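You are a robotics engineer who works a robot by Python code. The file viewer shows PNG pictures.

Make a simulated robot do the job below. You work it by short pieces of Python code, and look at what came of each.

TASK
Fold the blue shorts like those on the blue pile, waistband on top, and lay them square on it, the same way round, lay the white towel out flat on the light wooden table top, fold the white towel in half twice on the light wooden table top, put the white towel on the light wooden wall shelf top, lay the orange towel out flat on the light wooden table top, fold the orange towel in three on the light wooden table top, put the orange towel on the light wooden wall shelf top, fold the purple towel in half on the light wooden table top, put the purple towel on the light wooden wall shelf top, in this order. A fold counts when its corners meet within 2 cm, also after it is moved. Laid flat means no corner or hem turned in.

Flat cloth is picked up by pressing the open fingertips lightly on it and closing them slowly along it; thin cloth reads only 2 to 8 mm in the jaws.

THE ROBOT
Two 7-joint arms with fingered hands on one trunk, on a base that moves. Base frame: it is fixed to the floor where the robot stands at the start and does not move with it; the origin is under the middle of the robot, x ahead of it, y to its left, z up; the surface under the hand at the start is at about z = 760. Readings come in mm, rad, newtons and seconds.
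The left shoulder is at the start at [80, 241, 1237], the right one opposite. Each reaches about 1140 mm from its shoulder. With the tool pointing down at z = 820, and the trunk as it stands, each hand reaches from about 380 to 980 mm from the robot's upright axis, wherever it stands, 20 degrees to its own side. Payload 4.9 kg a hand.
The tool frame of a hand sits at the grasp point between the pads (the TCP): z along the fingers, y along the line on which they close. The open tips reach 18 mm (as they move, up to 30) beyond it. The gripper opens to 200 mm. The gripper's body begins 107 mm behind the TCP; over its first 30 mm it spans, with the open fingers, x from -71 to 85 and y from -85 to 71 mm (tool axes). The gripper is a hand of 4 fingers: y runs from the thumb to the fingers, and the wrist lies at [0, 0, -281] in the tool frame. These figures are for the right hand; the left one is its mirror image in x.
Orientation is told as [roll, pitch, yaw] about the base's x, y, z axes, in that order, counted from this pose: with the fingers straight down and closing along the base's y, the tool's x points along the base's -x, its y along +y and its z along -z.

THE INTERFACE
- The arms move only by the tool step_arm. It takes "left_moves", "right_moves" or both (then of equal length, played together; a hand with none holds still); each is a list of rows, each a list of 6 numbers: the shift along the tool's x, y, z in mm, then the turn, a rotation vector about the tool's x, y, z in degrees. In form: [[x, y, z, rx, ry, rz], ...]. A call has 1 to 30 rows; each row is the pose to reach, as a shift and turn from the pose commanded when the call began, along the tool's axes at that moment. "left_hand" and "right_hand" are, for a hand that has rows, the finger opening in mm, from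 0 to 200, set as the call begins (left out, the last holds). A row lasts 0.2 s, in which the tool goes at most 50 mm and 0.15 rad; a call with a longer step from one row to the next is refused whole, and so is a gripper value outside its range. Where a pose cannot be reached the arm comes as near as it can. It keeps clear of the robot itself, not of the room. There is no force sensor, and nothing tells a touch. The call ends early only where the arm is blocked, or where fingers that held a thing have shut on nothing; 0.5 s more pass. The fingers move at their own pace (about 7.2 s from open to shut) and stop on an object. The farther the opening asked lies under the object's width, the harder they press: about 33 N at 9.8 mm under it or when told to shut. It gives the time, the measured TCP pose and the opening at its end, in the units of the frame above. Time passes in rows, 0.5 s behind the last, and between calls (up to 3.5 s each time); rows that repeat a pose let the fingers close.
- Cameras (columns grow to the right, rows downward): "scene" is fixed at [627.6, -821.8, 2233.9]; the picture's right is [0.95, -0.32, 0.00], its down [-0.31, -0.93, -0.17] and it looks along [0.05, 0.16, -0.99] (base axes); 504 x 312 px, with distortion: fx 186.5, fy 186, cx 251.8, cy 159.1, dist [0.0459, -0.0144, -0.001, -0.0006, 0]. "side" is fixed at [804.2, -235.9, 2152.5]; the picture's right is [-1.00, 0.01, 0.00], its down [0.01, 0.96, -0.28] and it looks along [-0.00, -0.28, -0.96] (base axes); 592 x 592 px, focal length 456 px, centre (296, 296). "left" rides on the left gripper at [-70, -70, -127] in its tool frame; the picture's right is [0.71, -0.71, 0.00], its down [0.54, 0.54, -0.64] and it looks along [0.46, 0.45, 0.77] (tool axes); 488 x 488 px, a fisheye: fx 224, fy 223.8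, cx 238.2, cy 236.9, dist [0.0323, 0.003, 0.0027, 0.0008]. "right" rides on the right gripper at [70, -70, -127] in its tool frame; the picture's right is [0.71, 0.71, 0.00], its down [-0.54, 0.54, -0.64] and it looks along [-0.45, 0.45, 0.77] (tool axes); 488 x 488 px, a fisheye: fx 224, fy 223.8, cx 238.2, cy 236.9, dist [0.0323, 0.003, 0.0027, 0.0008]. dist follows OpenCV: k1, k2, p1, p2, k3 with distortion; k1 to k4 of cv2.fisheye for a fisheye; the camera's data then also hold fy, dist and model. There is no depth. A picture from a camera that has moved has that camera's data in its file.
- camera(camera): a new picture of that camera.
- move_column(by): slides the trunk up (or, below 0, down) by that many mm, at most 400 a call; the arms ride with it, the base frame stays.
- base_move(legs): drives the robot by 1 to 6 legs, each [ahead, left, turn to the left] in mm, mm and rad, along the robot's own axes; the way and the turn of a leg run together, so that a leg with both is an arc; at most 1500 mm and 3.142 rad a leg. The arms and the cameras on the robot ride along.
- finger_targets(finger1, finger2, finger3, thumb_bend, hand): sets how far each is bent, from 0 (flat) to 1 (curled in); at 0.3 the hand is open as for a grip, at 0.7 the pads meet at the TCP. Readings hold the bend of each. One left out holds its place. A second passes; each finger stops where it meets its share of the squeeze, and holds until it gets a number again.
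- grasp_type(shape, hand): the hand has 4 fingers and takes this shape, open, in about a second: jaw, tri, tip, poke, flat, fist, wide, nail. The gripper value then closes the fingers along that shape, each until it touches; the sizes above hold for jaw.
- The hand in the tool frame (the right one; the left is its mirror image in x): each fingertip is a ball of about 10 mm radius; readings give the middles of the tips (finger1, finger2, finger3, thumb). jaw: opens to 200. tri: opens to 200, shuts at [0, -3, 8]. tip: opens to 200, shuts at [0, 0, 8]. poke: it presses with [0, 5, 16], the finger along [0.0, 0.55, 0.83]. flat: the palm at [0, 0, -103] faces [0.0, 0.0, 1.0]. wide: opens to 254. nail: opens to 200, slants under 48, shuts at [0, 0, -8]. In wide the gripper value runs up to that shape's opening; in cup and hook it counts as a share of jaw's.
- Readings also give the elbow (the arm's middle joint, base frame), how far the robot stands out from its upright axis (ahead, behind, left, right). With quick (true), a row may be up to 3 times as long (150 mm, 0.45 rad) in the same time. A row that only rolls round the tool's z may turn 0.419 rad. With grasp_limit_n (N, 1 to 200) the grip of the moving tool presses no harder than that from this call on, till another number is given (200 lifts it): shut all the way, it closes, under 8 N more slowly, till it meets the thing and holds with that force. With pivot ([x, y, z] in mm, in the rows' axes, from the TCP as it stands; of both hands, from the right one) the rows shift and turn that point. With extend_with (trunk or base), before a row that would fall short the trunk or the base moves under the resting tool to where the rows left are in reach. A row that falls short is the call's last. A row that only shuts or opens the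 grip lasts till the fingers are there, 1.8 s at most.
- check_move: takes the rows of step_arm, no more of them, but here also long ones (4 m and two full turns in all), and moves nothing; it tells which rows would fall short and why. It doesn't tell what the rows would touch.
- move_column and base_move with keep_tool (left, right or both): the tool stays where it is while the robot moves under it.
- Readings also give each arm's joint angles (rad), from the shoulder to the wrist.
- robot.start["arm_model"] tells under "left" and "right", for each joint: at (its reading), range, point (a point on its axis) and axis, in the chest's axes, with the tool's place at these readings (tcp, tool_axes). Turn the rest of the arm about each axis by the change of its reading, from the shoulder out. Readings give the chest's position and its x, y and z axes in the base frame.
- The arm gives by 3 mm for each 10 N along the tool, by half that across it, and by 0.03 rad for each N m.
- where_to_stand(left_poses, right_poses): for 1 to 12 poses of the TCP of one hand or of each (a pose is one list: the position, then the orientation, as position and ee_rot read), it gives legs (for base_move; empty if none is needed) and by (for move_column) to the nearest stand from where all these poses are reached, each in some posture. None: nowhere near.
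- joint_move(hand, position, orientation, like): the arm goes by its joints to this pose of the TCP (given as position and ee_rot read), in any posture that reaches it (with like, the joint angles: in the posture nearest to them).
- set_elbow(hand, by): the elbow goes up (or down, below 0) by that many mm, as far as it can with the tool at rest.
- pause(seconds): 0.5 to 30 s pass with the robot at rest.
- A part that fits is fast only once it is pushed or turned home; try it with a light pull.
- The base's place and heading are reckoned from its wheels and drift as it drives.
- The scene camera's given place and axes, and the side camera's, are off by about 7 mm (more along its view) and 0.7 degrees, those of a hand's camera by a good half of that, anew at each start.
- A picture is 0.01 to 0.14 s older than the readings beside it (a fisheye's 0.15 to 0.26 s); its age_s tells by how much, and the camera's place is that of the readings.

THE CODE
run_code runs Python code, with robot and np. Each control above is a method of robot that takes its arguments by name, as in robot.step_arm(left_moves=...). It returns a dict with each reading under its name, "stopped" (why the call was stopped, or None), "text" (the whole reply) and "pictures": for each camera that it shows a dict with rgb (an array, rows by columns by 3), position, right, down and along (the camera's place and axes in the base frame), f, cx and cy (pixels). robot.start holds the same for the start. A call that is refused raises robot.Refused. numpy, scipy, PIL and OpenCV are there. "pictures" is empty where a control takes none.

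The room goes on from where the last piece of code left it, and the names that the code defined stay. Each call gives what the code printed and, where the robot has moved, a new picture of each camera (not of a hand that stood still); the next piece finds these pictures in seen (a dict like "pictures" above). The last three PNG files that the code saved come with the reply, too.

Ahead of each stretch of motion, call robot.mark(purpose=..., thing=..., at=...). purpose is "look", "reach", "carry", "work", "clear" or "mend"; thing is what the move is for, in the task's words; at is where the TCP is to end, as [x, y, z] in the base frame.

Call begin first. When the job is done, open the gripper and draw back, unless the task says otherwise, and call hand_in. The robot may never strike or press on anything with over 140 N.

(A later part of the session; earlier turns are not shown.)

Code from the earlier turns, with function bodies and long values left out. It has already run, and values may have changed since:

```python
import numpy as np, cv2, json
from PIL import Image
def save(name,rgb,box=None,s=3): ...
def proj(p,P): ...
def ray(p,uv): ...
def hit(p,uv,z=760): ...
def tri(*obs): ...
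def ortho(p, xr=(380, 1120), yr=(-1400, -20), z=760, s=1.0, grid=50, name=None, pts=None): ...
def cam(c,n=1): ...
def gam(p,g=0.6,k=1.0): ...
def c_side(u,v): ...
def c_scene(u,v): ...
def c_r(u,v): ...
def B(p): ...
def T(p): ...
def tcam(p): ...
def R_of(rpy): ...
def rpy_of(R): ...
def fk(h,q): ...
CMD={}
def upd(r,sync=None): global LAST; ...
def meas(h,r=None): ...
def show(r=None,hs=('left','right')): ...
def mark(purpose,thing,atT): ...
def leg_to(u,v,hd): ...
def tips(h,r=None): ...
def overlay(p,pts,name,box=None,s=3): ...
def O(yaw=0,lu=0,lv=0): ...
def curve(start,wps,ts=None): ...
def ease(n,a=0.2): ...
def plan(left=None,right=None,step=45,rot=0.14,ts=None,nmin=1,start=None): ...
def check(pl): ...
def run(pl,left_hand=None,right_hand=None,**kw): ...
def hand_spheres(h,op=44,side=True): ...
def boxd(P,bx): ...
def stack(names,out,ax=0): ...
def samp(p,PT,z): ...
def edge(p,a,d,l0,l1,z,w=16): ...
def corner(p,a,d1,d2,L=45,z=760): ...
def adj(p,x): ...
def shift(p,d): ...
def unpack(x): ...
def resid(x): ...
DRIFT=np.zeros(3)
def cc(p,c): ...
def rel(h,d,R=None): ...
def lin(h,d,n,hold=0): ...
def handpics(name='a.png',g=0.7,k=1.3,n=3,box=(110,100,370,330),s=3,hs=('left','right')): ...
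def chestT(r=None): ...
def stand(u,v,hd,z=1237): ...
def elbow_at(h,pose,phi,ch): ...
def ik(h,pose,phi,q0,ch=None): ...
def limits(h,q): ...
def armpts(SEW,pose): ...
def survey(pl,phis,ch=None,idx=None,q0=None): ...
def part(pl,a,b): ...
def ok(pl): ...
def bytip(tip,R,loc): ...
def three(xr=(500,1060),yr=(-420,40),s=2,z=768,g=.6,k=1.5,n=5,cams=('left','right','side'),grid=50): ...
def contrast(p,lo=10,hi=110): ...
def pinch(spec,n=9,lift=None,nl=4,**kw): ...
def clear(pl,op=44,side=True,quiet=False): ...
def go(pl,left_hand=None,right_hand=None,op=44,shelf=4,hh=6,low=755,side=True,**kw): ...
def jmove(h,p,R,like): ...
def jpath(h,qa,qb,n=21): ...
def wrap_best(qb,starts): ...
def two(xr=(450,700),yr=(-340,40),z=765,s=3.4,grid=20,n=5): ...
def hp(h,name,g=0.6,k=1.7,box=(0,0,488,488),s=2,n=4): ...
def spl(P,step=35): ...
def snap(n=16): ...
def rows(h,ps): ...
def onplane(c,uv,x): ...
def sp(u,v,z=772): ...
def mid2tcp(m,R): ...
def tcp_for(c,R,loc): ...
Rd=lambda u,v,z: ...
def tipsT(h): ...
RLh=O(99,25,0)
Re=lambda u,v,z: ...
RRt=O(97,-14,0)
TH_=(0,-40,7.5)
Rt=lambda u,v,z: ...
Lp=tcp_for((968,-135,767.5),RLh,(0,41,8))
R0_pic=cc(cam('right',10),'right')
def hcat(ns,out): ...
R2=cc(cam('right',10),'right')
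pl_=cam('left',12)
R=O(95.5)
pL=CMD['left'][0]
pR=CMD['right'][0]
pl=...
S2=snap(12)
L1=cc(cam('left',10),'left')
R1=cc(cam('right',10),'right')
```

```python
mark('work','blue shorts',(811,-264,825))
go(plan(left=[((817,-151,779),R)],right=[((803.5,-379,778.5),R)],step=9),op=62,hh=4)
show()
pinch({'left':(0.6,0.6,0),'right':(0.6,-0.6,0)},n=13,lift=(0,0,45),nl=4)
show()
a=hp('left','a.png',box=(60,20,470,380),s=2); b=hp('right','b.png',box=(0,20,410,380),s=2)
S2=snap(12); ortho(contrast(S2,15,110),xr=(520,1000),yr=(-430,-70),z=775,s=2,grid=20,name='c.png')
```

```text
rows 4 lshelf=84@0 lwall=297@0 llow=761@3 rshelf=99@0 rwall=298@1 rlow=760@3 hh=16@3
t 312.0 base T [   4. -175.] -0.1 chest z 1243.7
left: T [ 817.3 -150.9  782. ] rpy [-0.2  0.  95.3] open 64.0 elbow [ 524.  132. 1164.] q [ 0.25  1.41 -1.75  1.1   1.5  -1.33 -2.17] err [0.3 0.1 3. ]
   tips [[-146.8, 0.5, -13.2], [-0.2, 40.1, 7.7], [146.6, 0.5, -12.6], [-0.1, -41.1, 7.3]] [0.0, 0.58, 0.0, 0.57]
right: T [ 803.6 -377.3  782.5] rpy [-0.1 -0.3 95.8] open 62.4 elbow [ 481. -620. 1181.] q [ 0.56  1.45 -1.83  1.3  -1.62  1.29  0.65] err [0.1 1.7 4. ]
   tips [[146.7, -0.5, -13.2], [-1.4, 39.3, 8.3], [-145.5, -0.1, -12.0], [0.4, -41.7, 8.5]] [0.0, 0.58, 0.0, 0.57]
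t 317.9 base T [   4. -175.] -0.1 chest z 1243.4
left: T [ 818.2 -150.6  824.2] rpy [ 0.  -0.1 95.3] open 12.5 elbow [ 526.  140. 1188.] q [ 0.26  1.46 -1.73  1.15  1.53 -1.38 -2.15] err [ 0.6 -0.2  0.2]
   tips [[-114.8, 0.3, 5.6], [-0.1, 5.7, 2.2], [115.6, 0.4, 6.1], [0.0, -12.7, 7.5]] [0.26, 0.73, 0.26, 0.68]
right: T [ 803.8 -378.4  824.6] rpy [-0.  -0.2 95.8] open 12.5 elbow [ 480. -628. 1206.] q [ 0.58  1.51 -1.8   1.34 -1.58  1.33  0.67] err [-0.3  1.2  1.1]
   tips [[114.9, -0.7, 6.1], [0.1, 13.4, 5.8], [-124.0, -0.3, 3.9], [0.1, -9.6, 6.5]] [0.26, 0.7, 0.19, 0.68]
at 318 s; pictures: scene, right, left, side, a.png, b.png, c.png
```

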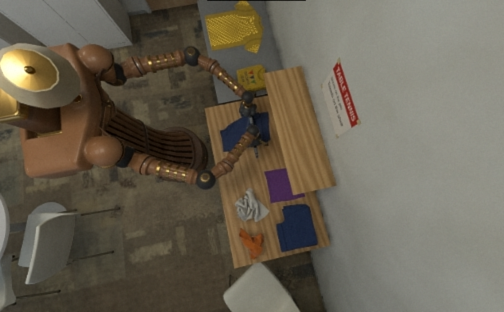

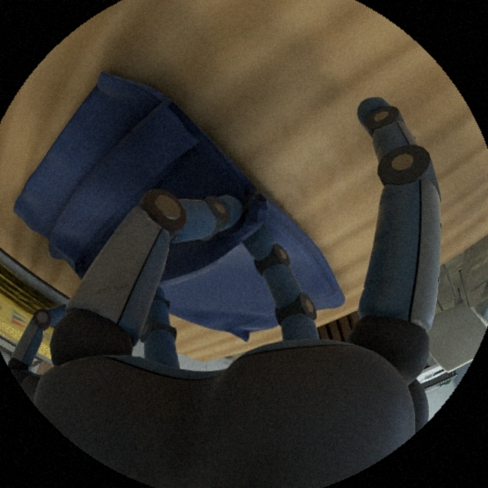

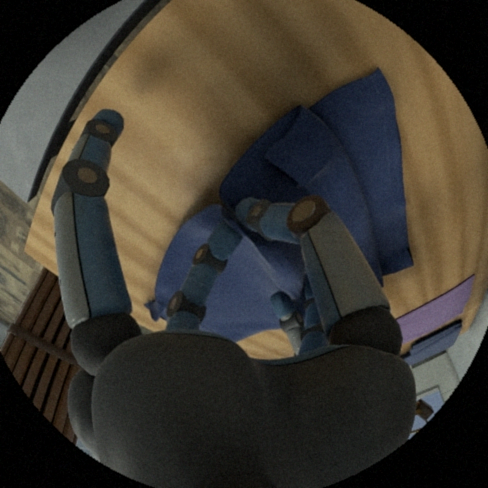

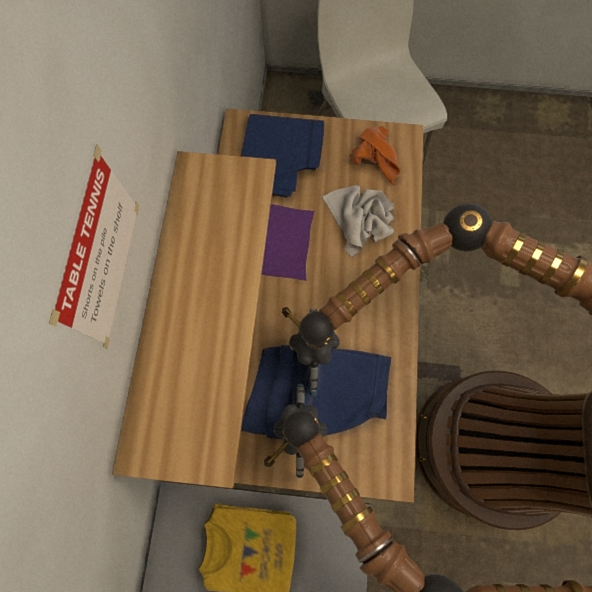

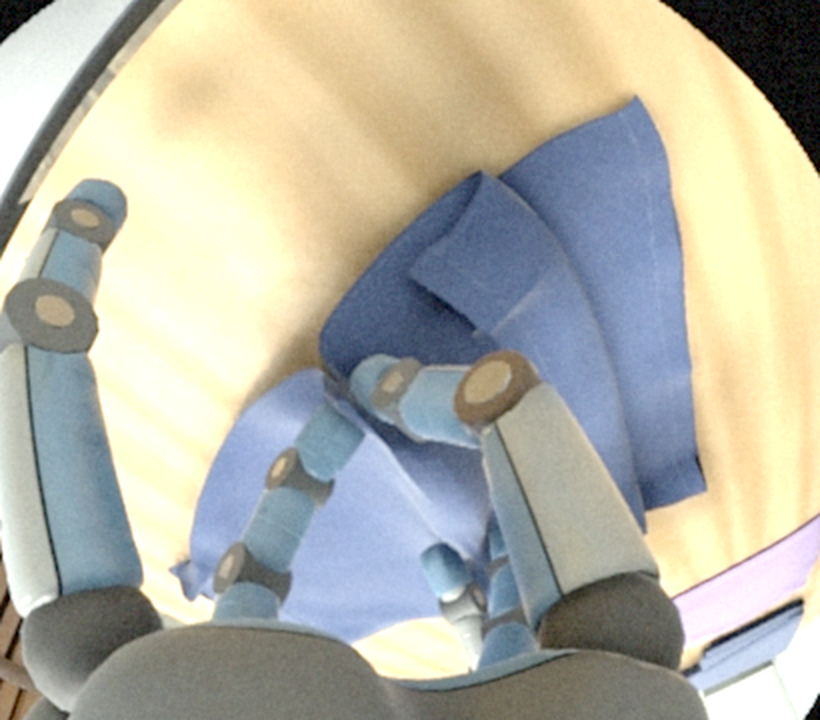

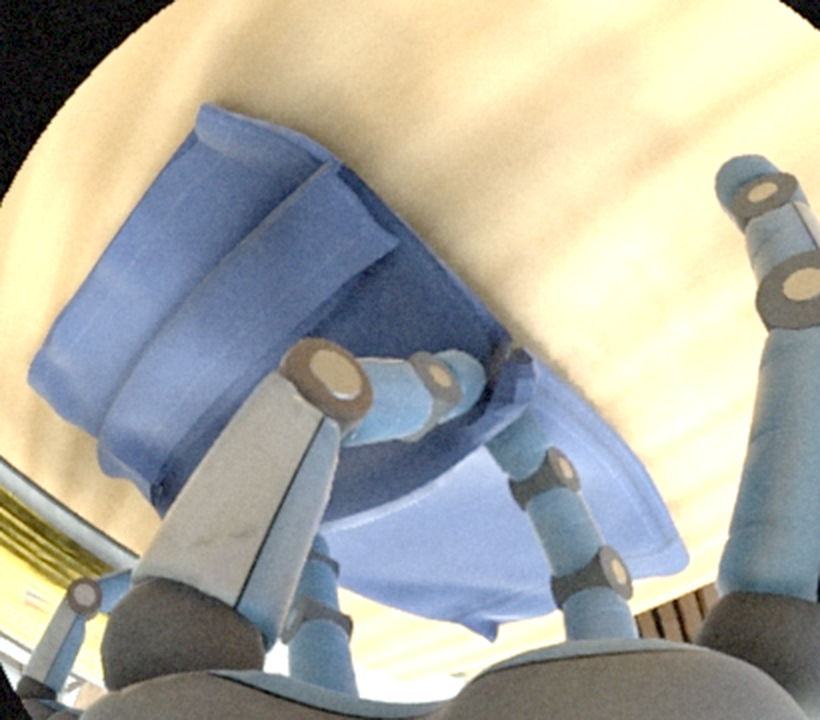

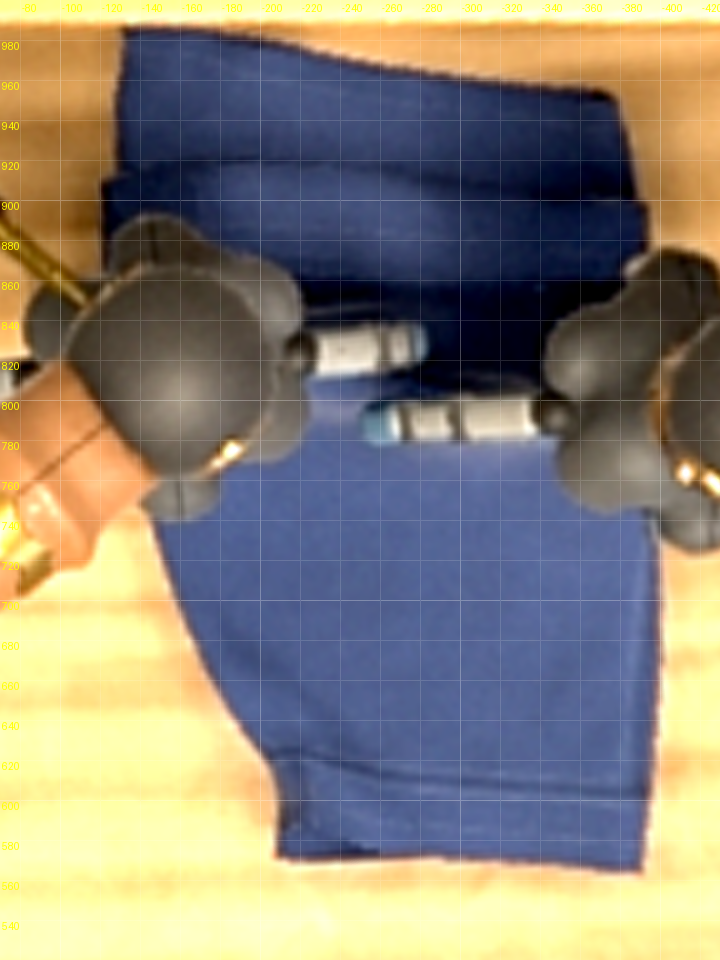

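```python
mark('carry','blue shorts',(811,-264,915))
pL=CMD['left'][0]; pR=CMD['right'][0]
go(plan(left=[(pL+[0,0,90],R)],right=[(pR+[0,0,90],R)],step=25),op=14,hh=0)
show()
a=hp('left','a.png',box=(110,90,400,350),s=3); b=hp('right','b.png',box=(60,80,360,350),s=3)
S2=snap(12); ortho(contrast(S2,15,110),xr=(520,1000),yr=(-430,-70),z=775,s=2,grid=20,name='c.png')
```

```text
rows 5 lshelf=57@4 lwall=297@0 llow=819@0 rshelf=58@4 rwall=298@4 rlow=818@0 hh=16@0
t 319.5 base T [   4. -175.] -0.1 chest z 1243.6
left: T [ 817.7 -150.6  913.9] rpy [ 0.  -0.1 95.4] open 12.5 elbow [ 527.  151. 1236.] q [ 0.29  1.56 -1.66  1.2   1.59 -1.48 -2.13] err [ 0.1 -0.2 -0.1]
   tips [[-114.8, 0.3, 5.6], [-0.1, 5.7, 2.2], [115.6, 0.4, 6.1], [0.0, -12.7, 7.5]] [0.26, 0.73, 0.26, 0.68]
right: T [ 804.3 -378.9  914.3] rpy [ 0.  -0.2 95.7] open 12.5 elbow [ 477. -636. 1256.] q [ 0.6   1.61 -1.72  1.39 -1.5   1.42  0.68] err [0.2 0.7 0.8]
   tips [[114.9, -0.7, 6.1], [0.1, 13.4, 5.8], [-124.0, -0.3, 3.9], [0.1, -9.6, 6.5]] [0.26, 0.7, 0.19, 0.68]
at 320 s; pictures: scene, right, left, side, a.png, b.png, c.png
```

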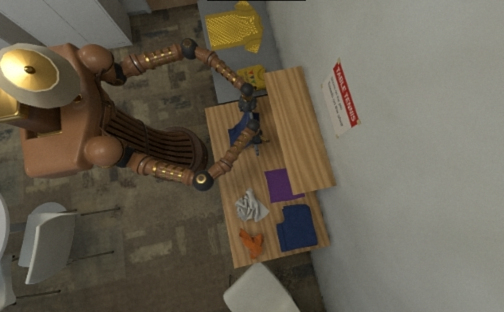

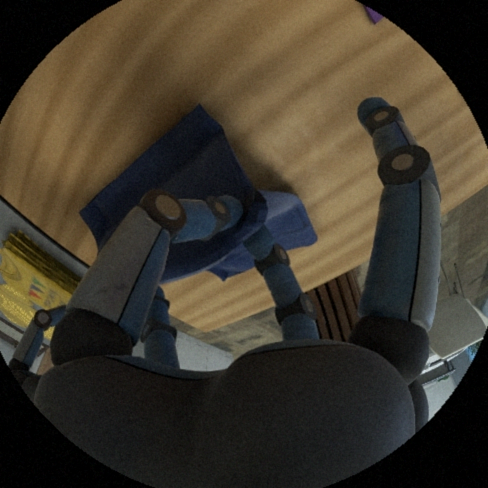

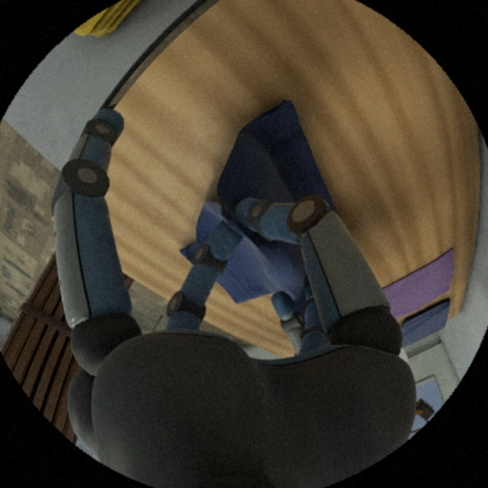

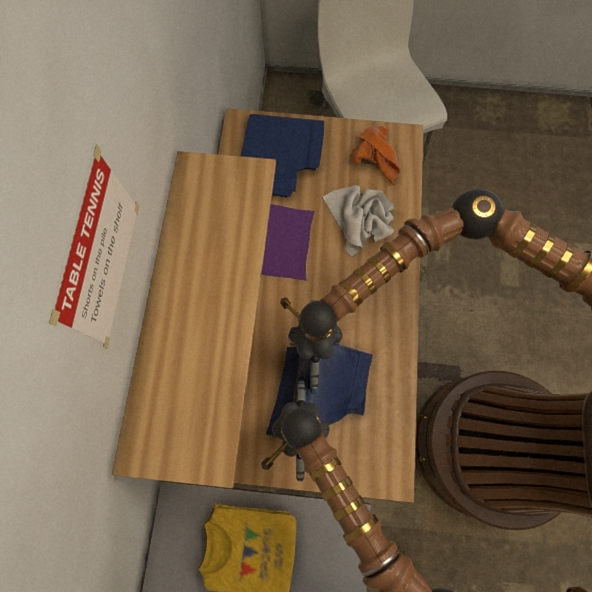

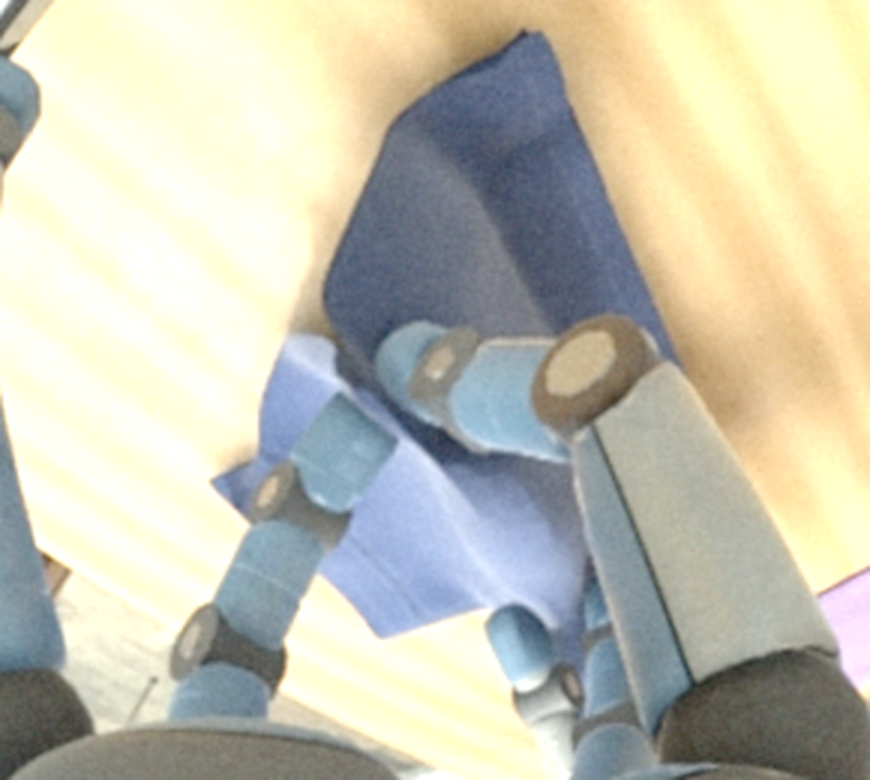

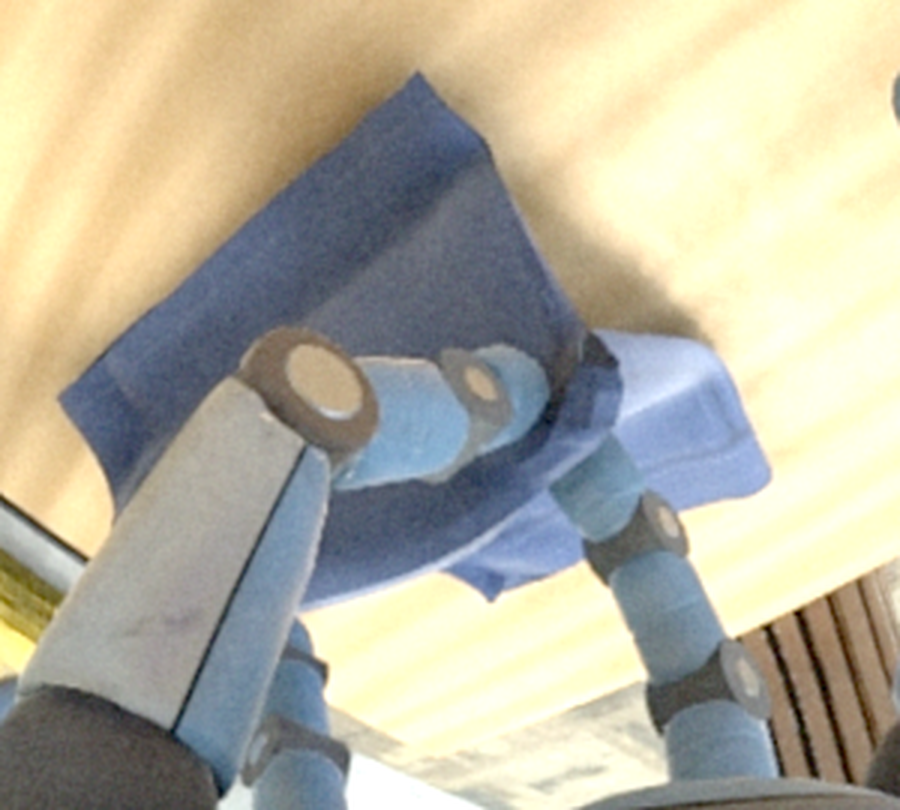

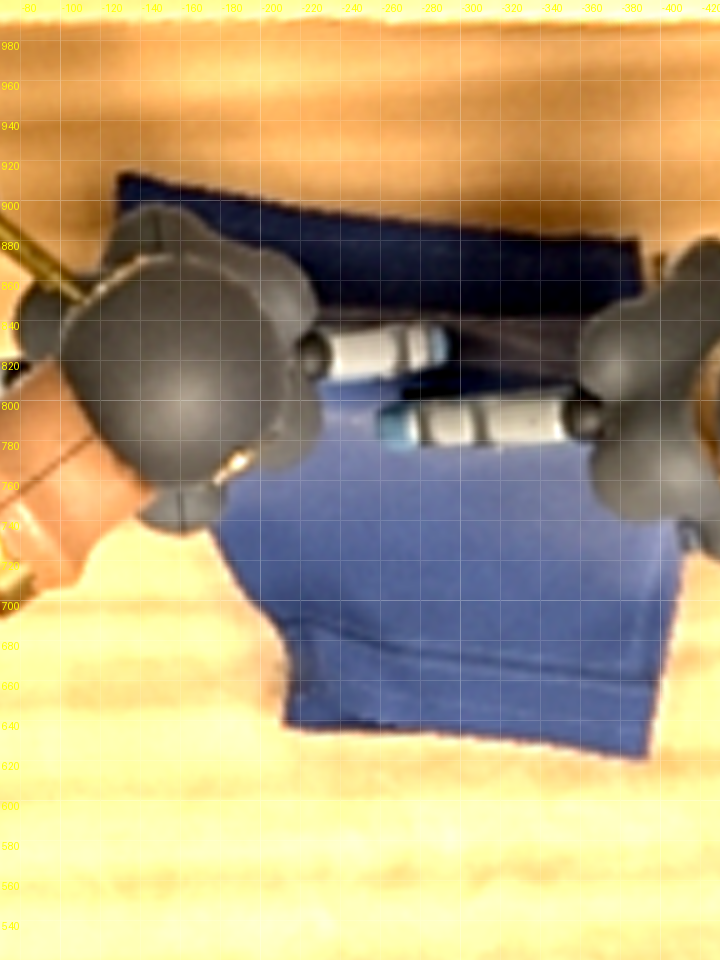

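```python
def pair(c,ang,half,yaw0,lu=0):
    "two poses about centre c; ang: CCW turn of the pair in degrees"
    a=np.radians(ang); d=np.array([-np.sin(a),np.cos(a),0])*half
    return (np.array(c,float)+d,O(yaw0+ang,lu)),(np.array(c,float)-d,O(yaw0+ang,lu))
pL=CMD['left'][0]; pR=CMD['right'][0]
d=pL-pR; HALF=np.linalg.norm(d[:2])/2; A0=np.degrees(np.arctan2(-d[0],d[1])); Y0=95.5-A0
print(HALF,A0,Y0)
ws=[pair((790,-262,1020),A0+2,HALF,Y0),pair((720,-257,1110),A0+4.5,HALF,Y0),pair((640,-253,1135),2.3,HALF,Y0)]
mark('carry','blue shorts',(806,-1078,1135))
go(plan(left=[w[0] for w in ws],right=[w[1] for w in ws],step=32),op=14,hh=0)
lg=leg_to(165,-1000,0); print(lg)
r=upd(robot.base_move(legs=[lg]),['left','right']); print(r['text'][:200])
show()
a=hp('left','a.png',box=(0,0,488,400),s=2); b=hp('right','b.png',box=(0,0,488,400),s=2)
```

```text
114.79861715195005 -3.370856871470977 98.87085687147098
rows 13 lshelf=48@1 lwall=298@0 llow=907@0 rshelf=46@1 rwall=298@0 rlow=906@0 hh=15@7
[161.44012343268062, -824.4183952116886, 0.0020000000000000018]
time: 328.4
left_position: [683.0, -1037.5, 1135.3]
left_ee_rot: [0.002, -0.002, 1.656]
left_opening: 12.2
left_shape: tip
left_bend: [0.26, 0.73, 0.26, 0.68]
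left_fingertips: [[-114.8, 0.3, 5.6], [-0
t 328.4 base T [ 159. -997.] 0.1 chest z 1244.6
left: T [ 788.9 -959.4 1135.3] rpy [  0.1  -0.1 101. ] open 12.2 elbow [ 634. -576. 1366.] q [ 0.53  1.83 -1.4   1.78  1.86 -1.67 -1.66] err [0. 0. 0.]
   tips [[-114.8, 0.3, 5.6], [-0.1, 5.7, 2.2], [115.6, 0.4, 6.1], [0.0, -12.7, 7.5]] [0.26, 0.73, 0.26, 0.68]
right: T [  797.7 -1186.8  1136.3] rpy [  0.    0.1 101.5] open 12.5 elbow [  554. -1526.  1389.] q [ 0.83  1.88 -1.43  1.86 -1.23  1.61  0.86] err [0. 0. 0.]
   tips [[114.9, -0.7, 6.1], [0.1, 13.4, 5.8], [-124.0, -0.3, 3.9], [0.1, -9.6, 6.5]] [0.26, 0.7, 0.19, 0.68]
at 330 s; pictures: scene, right, left, side, a.png, b.png
```

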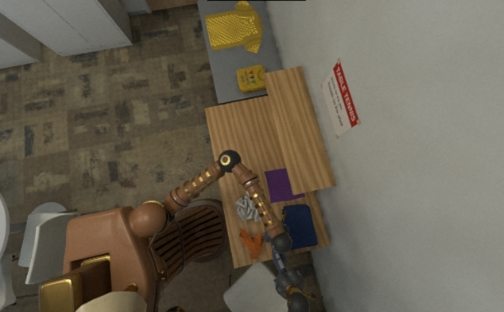

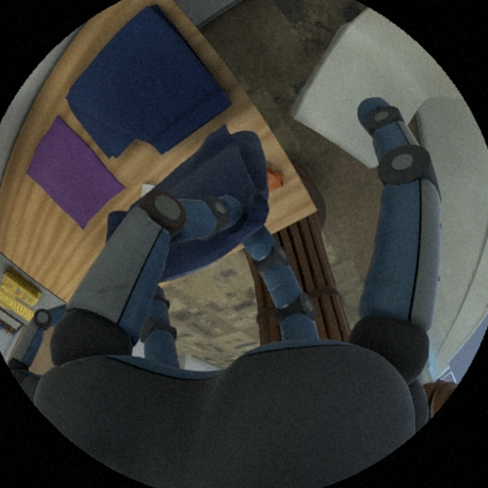

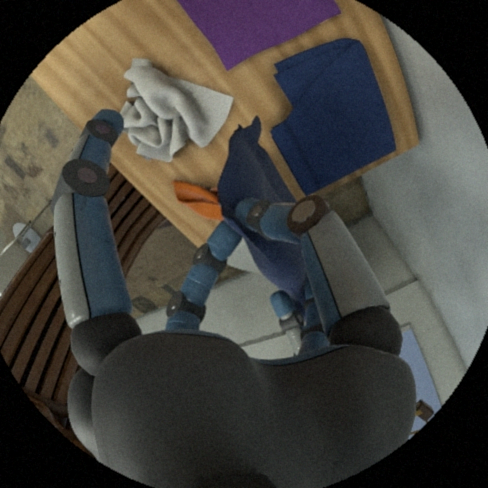

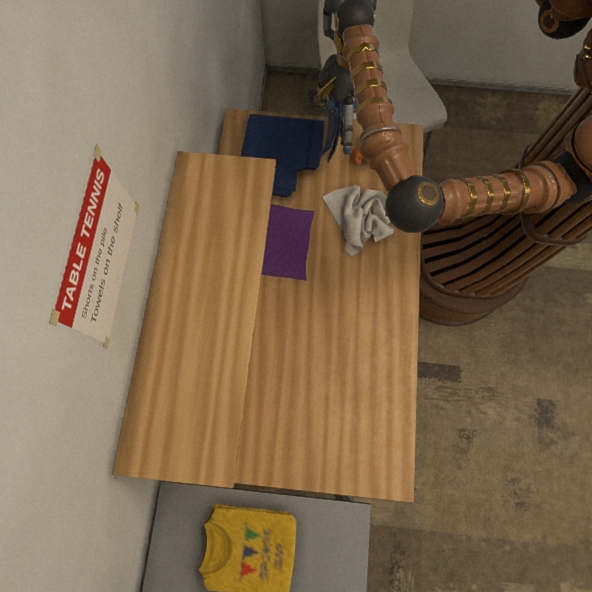

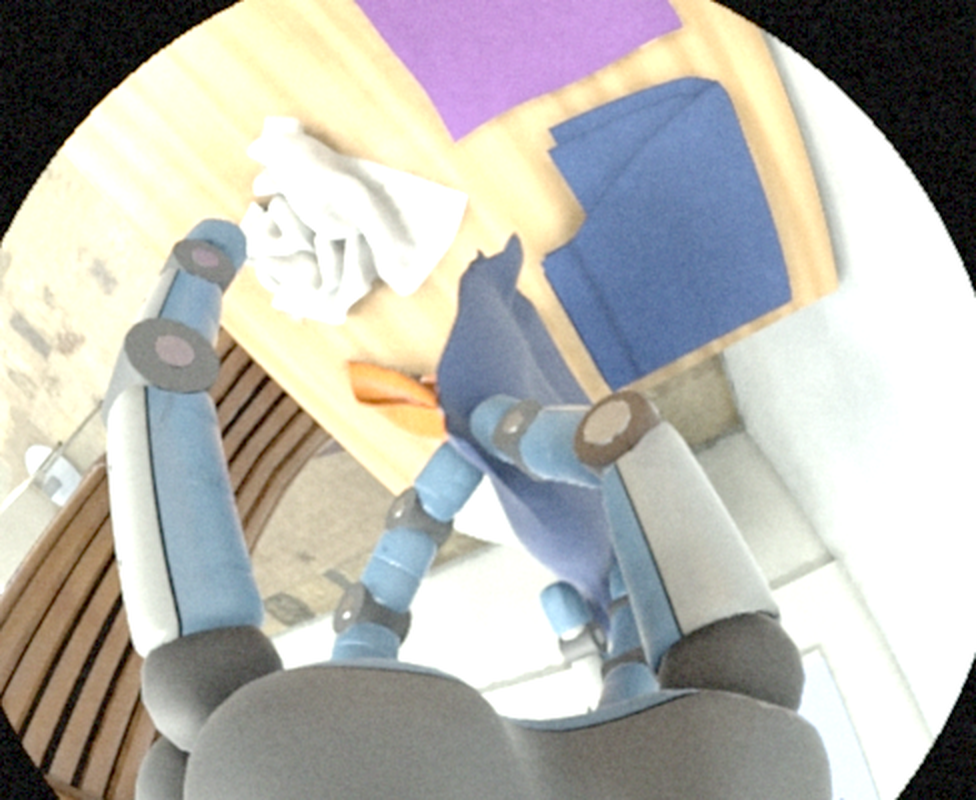

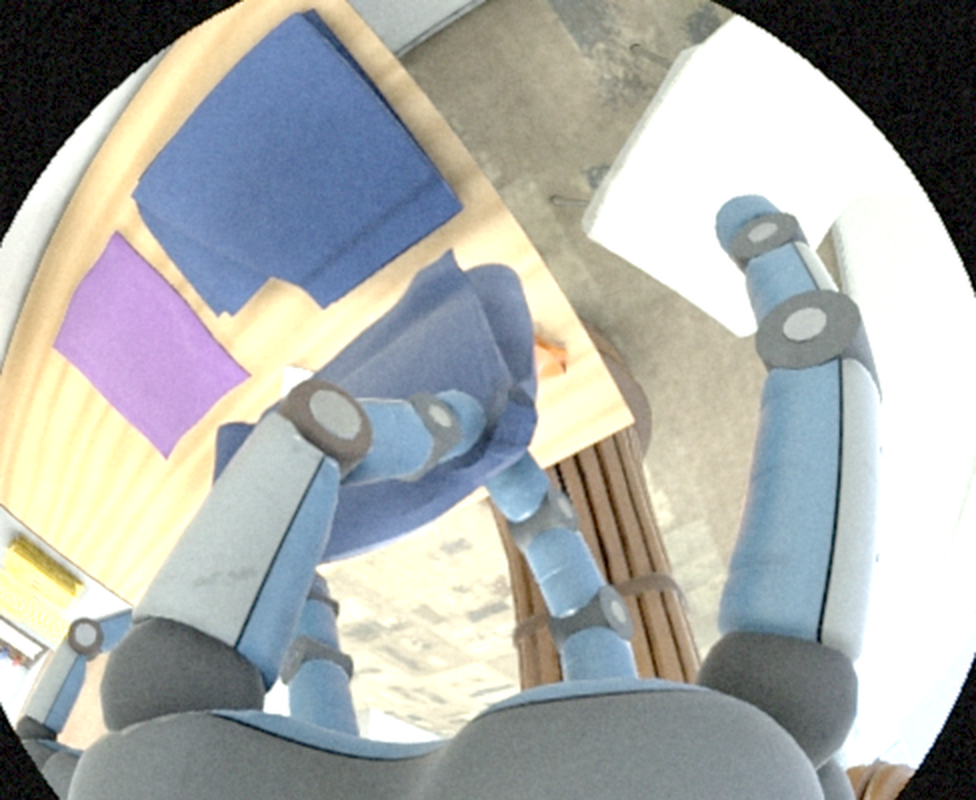

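```python
L1=cc(cam('left',16),'left'); R1=cc(cam('right',16),'right')
ortho(contrast(L1,8,90),xr=(790,1220),yr=(-1270,-830),z=780,s=2.3,grid=20,name='a.png')
ortho(contrast(R1,8,90),xr=(790,1220),yr=(-1270,-830),z=780,s=2.3,grid=20,name='b.png')
print(L1['position'],R1['position'])
print(DRIFT)
P={'wbL':((271.5,129),(162,154)),'wbR':((306,195),(230.5,103.5)),'hemL':((274,75.5),(115,158.5)),'hemL2':((274.5,65.5),(109,157)),'farR':((395,149),(150,6)),'purple':((227.5,70.5),(124.5,187.5)),'tabcorner':((418,146),(166,-2))}
for k,(a,b) in P.items(): print(k,tri((L1,a),(R1,b)))
```

```text
[ 846.23380488 -875.91672987 1267.08052872] [  876.42637253 -1241.27437419  1260.81686268]
[0. 0. 0.]
wbL (array([  841.46559772, -1008.03012207,   778.51888875]), [3.7675949491295326, 3.7675949491296414])
wbR (array([  837.86948843, -1198.6899374 ,   780.93590021]), [0.2381321921457987, 0.2381321921462498])
hemL (array([ 907.30797929, -911.14793824,  786.20418136]), [0.6771673037762166, 0.6771673037763184])
hemL2 (array([ 921.0054417 , -894.57344527,  776.4658084 ]), [0.011727274774552343, 0.011727274774515873])
farR (array([ 1100.14222417, -1194.58327656,   785.84749798]), [2.0755104964166673, 2.075510496416493])
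purple (array([ 836.42164122, -852.96302824,  764.09293791]), [0.6882372897210067, 0.6882372897212135])
tabcorner (array([ 1128.19277474, -1216.04638165,   789.59811162]), [38.62578890572589, 38.625788905725955])
at 330 s; pictures: a.png, b.png
```

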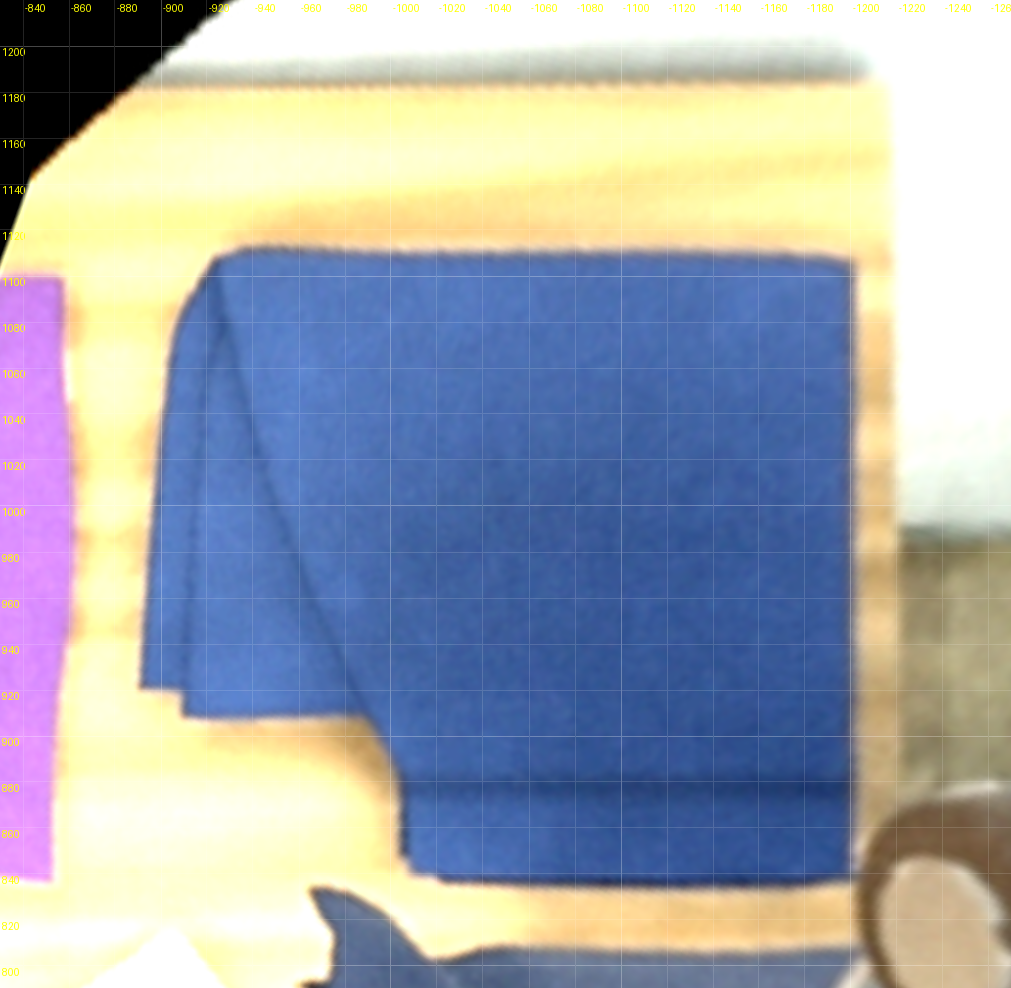

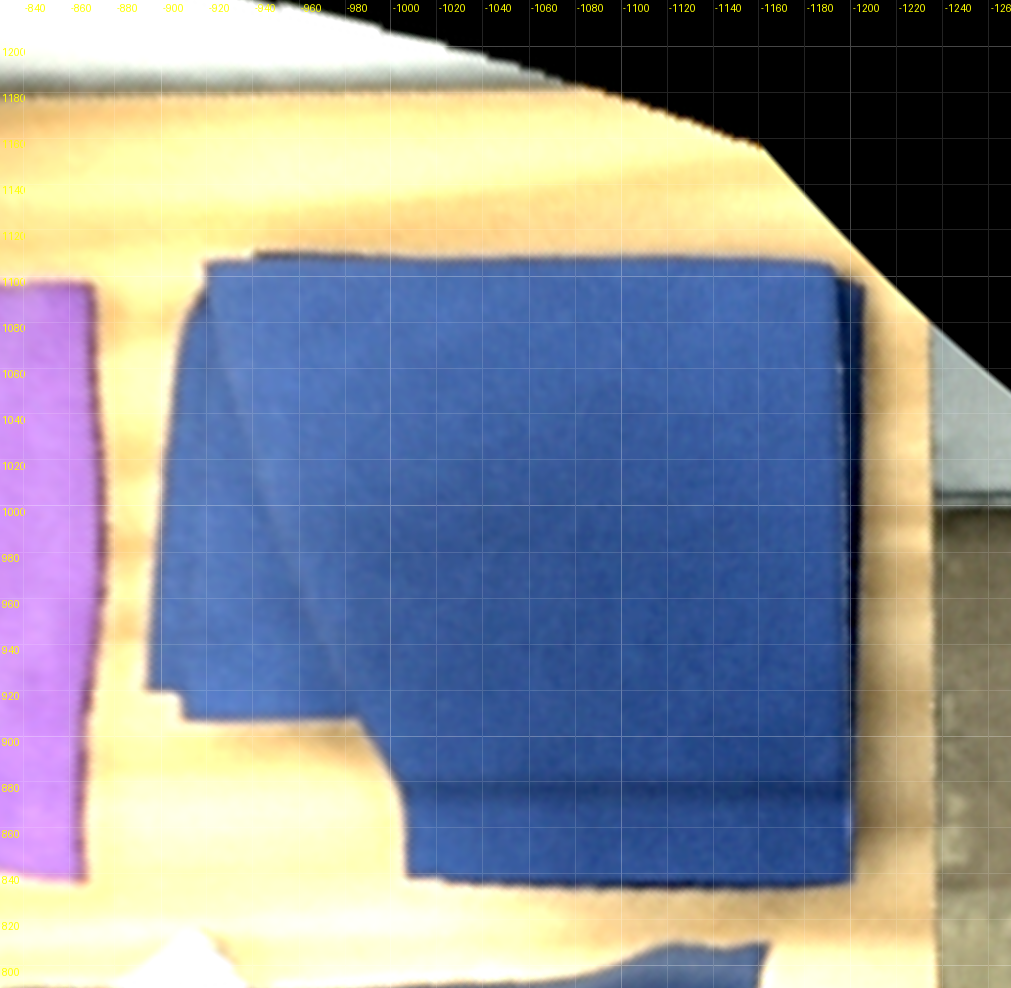

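```python
DRIFT[:]=[-3,8,0]
save('a.png',contrast(L1,8,100)['rgb'],(200,100,320,240),7)
save('b.png',contrast(R1,8,100)['rgb'],(90,105,290,290),5)
ps=cam('side',20); save('c.png',contrast(ps,12,110)['rgb'],(305,80,375,175),11)
```

```text
at 330 s; pictures: a.png, b.png, c.png
```

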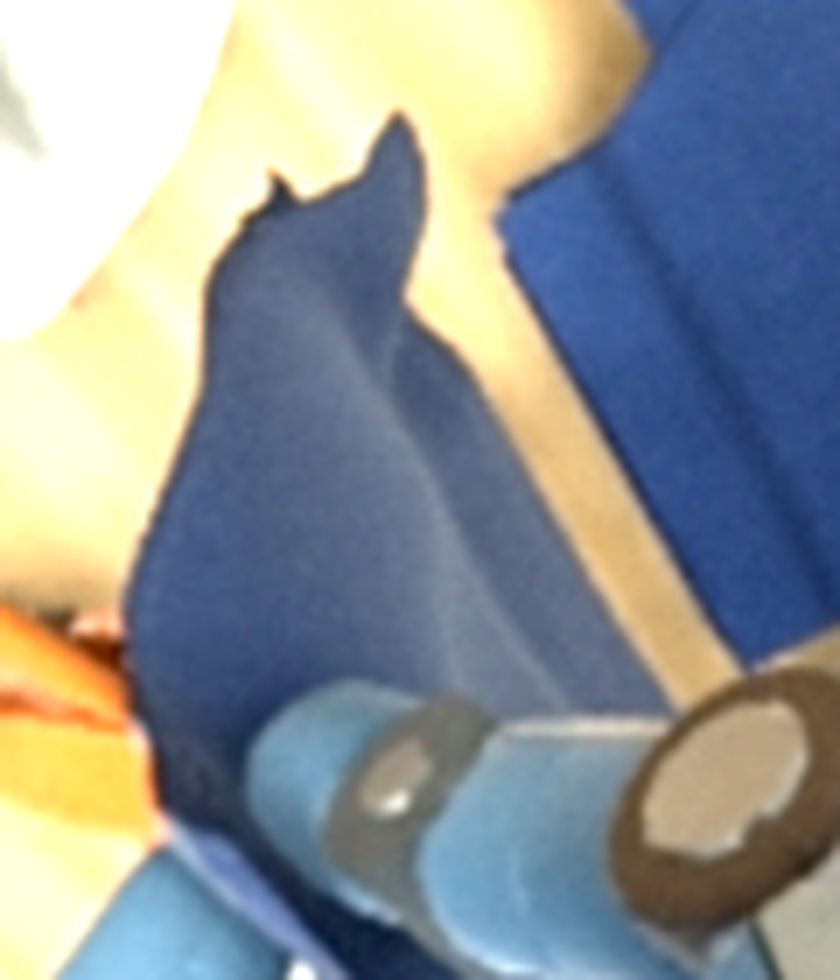

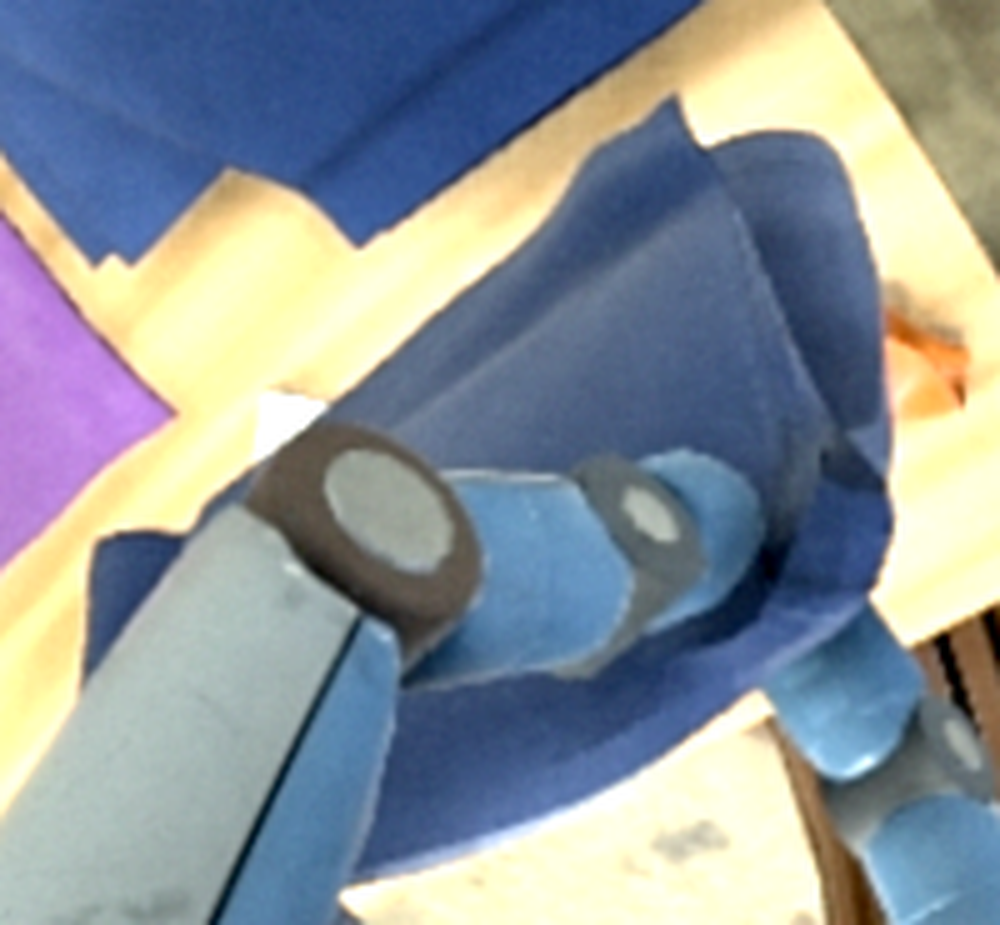

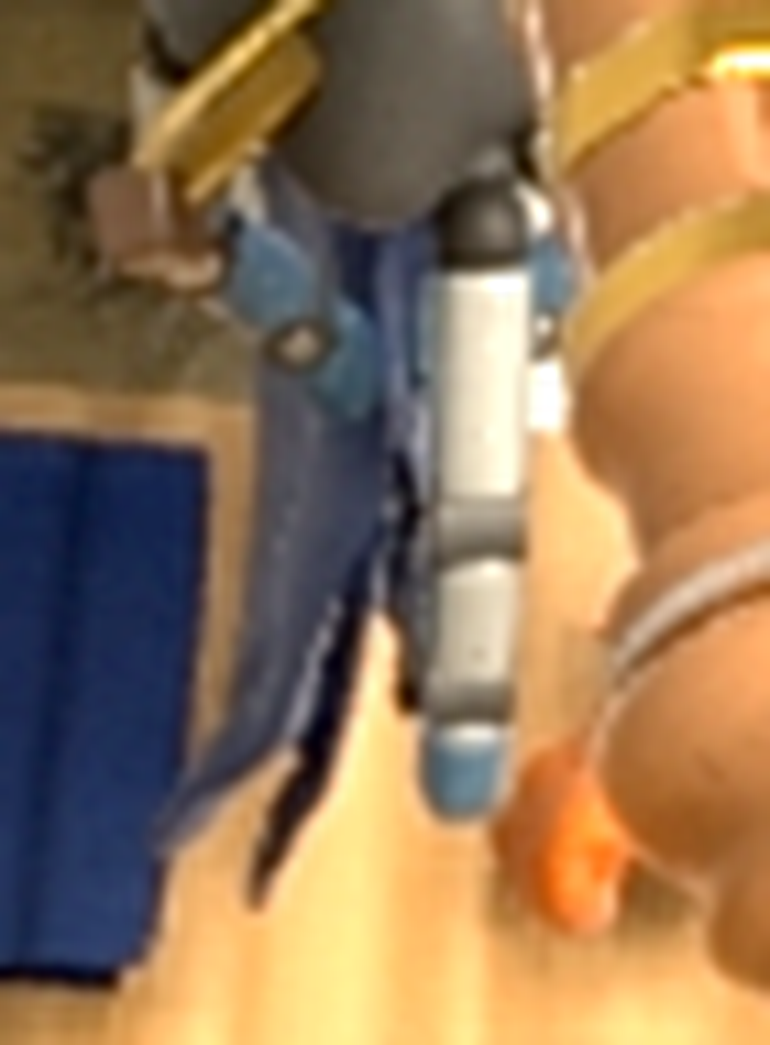

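```python
cs=cc(ps,'side')
print('A outer',tri((L1,(257,116)),(R1,(109,213))),tri((L1,(257,116)),(cs,(319.5,157))))
print('B outer',tri((L1,(239,125)),(cs,(328.5,162.5))))
for z in(880,920,960,980): print(z,'A inner',hit(R1,(225,124),z).round(0),'waist fold',hit(R1,(255,133),z).round(0),'waist L',hit(cs,(342,144.5),z).round(0))
ortho(gam(L1,0.8,1.2),xr=(520,900),yr=(-1270,-680),z=775,s=1.8,grid=50,name='a.png')
ortho(gam(S2,0.8,1.2),xr=(520,900),yr=(-1270,-680),z=775,s=1.8,grid=50,name='b.png')
```

```text
A outer (array([ 837.93604301, -934.01215813,  954.32988869]), [0.4553775365734519, 0.4553775365734574]) (array([ 836.76161113, -933.94639683,  955.1854418 ]), [1.6539433939731751, 1.653943393972896])
B outer (array([ 807.0678708 , -936.51190288,  926.25429214]), [0.9390183099324175, 0.9390183099323965])
880 A inner [  822. -1180.   880.] waist fold [  781. -1213.   880.] waist L [  768. -1037.   880.]
920 A inner [  828. -1187.   920.] waist fold [  791. -1216.   920.] waist L [  769. -1009.   920.]
960 A inner [  834. -1193.   960.] waist fold [  801. -1219.   960.] waist L [ 771. -981.  960.]
980 A inner [  836. -1196.   980.] waist fold [  806. -1221.   980.] waist L [ 772. -967.  980.]
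at 330 s; pictures: a.png, b.png
```

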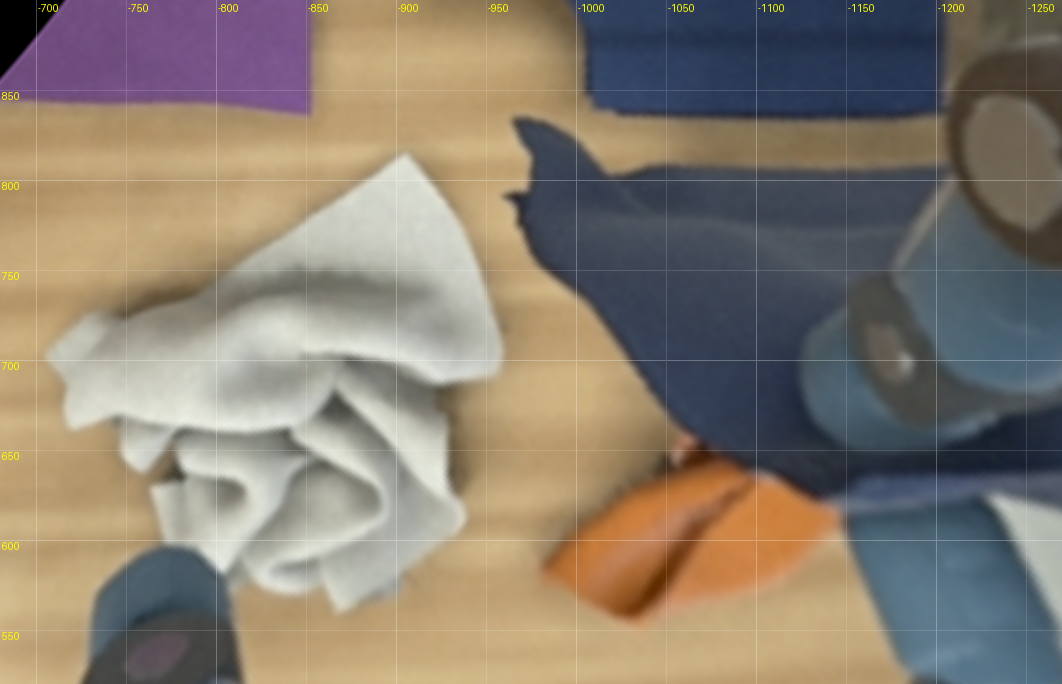

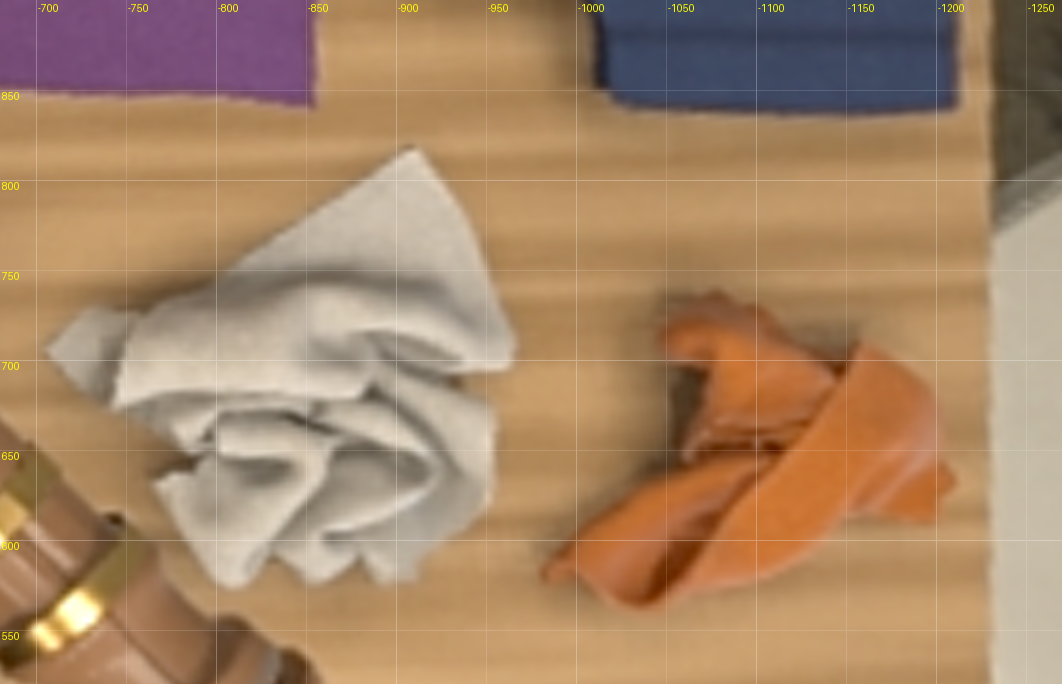

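```python
pL=CMD['left'][0]; pR=CMD['right'][0]; d=pL-pR; A1=np.degrees(np.arctan2(-d[0],d[1])); print(A1,(pL+pR)/2)
VC=-1176+HALF
W=[(787,1070),(786,1018),(812,988),(842,950),(885,938),(935,918),(995,872)]
ws=[pair((u,VC,z),A1,HALF,Y0) for u,z in W]
mark('carry','blue shorts',(995,VC,872))
pl=plan(left=[w[0] for w in ws],right=[w[1] for w in ws],step=22)
go(pl,op=14,hh=0)
show()
L2=cc(cam('left',10),'left'); R2=cc(cam('right',10),'right')
ortho(contrast(L2,8,90),xr=(720,1140),yr=(-1250,-850),z=785,s=2.2,grid=20,name='a.png')
ortho(contrast(R2,8,90),xr=(720,1140),yr=(-1250,-850),z=785,s=2.2,grid=20,name='b.png')
S2=snap(12); ortho(contrast(S2,15,110),xr=(720,1140),yr=(-1250,-850),z=785,s=2.2,grid=20,name='c.png')
```

```text
2.2173985954080577 [  793.33708668 -1073.08661784  1135.8       ]
rows 23 lshelf=24@14 lwall=132@22 llow=854@22 rshelf=250@15 rwall=96@22 rlow=854@22 hh=16@3
t 335.4 base T [ 159. -997.] 0.0 chest z 1244.8
left: T [ 990.5 -947.2  871.8] rpy [  0.   -0.1 101. ] open 12.2 elbow [ 680. -670. 1212.] q [ 0.29  1.51 -1.69  1.13  1.56 -1.44 -2.11] err [-0.1 -0.7 -0.2]
   tips [[-114.8, 0.3, 5.6], [-0.1, 5.7, 2.2], [115.6, 0.4, 6.1], [0.0, -12.7, 7.5]] [0.26, 0.73, 0.26, 0.68]
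right: T [ 1000.1 -1176.8   870.9] rpy [  0.1   0.  100.9] open 12.5 elbow [  655. -1407.  1227.] q [ 0.47  1.55 -1.75  1.18 -1.52  1.39  0.51] err [ 0.7 -0.9 -1.1]
   tips [[114.9, -0.7, 6.1], [0.1, 13.4, 5.8], [-124.0, -0.3, 3.9], [0.1, -9.6, 6.5]] [0.26, 0.7, 0.19, 0.68]
at 335 s; pictures: scene, right, left, side, a.png, b.png, c.png
```

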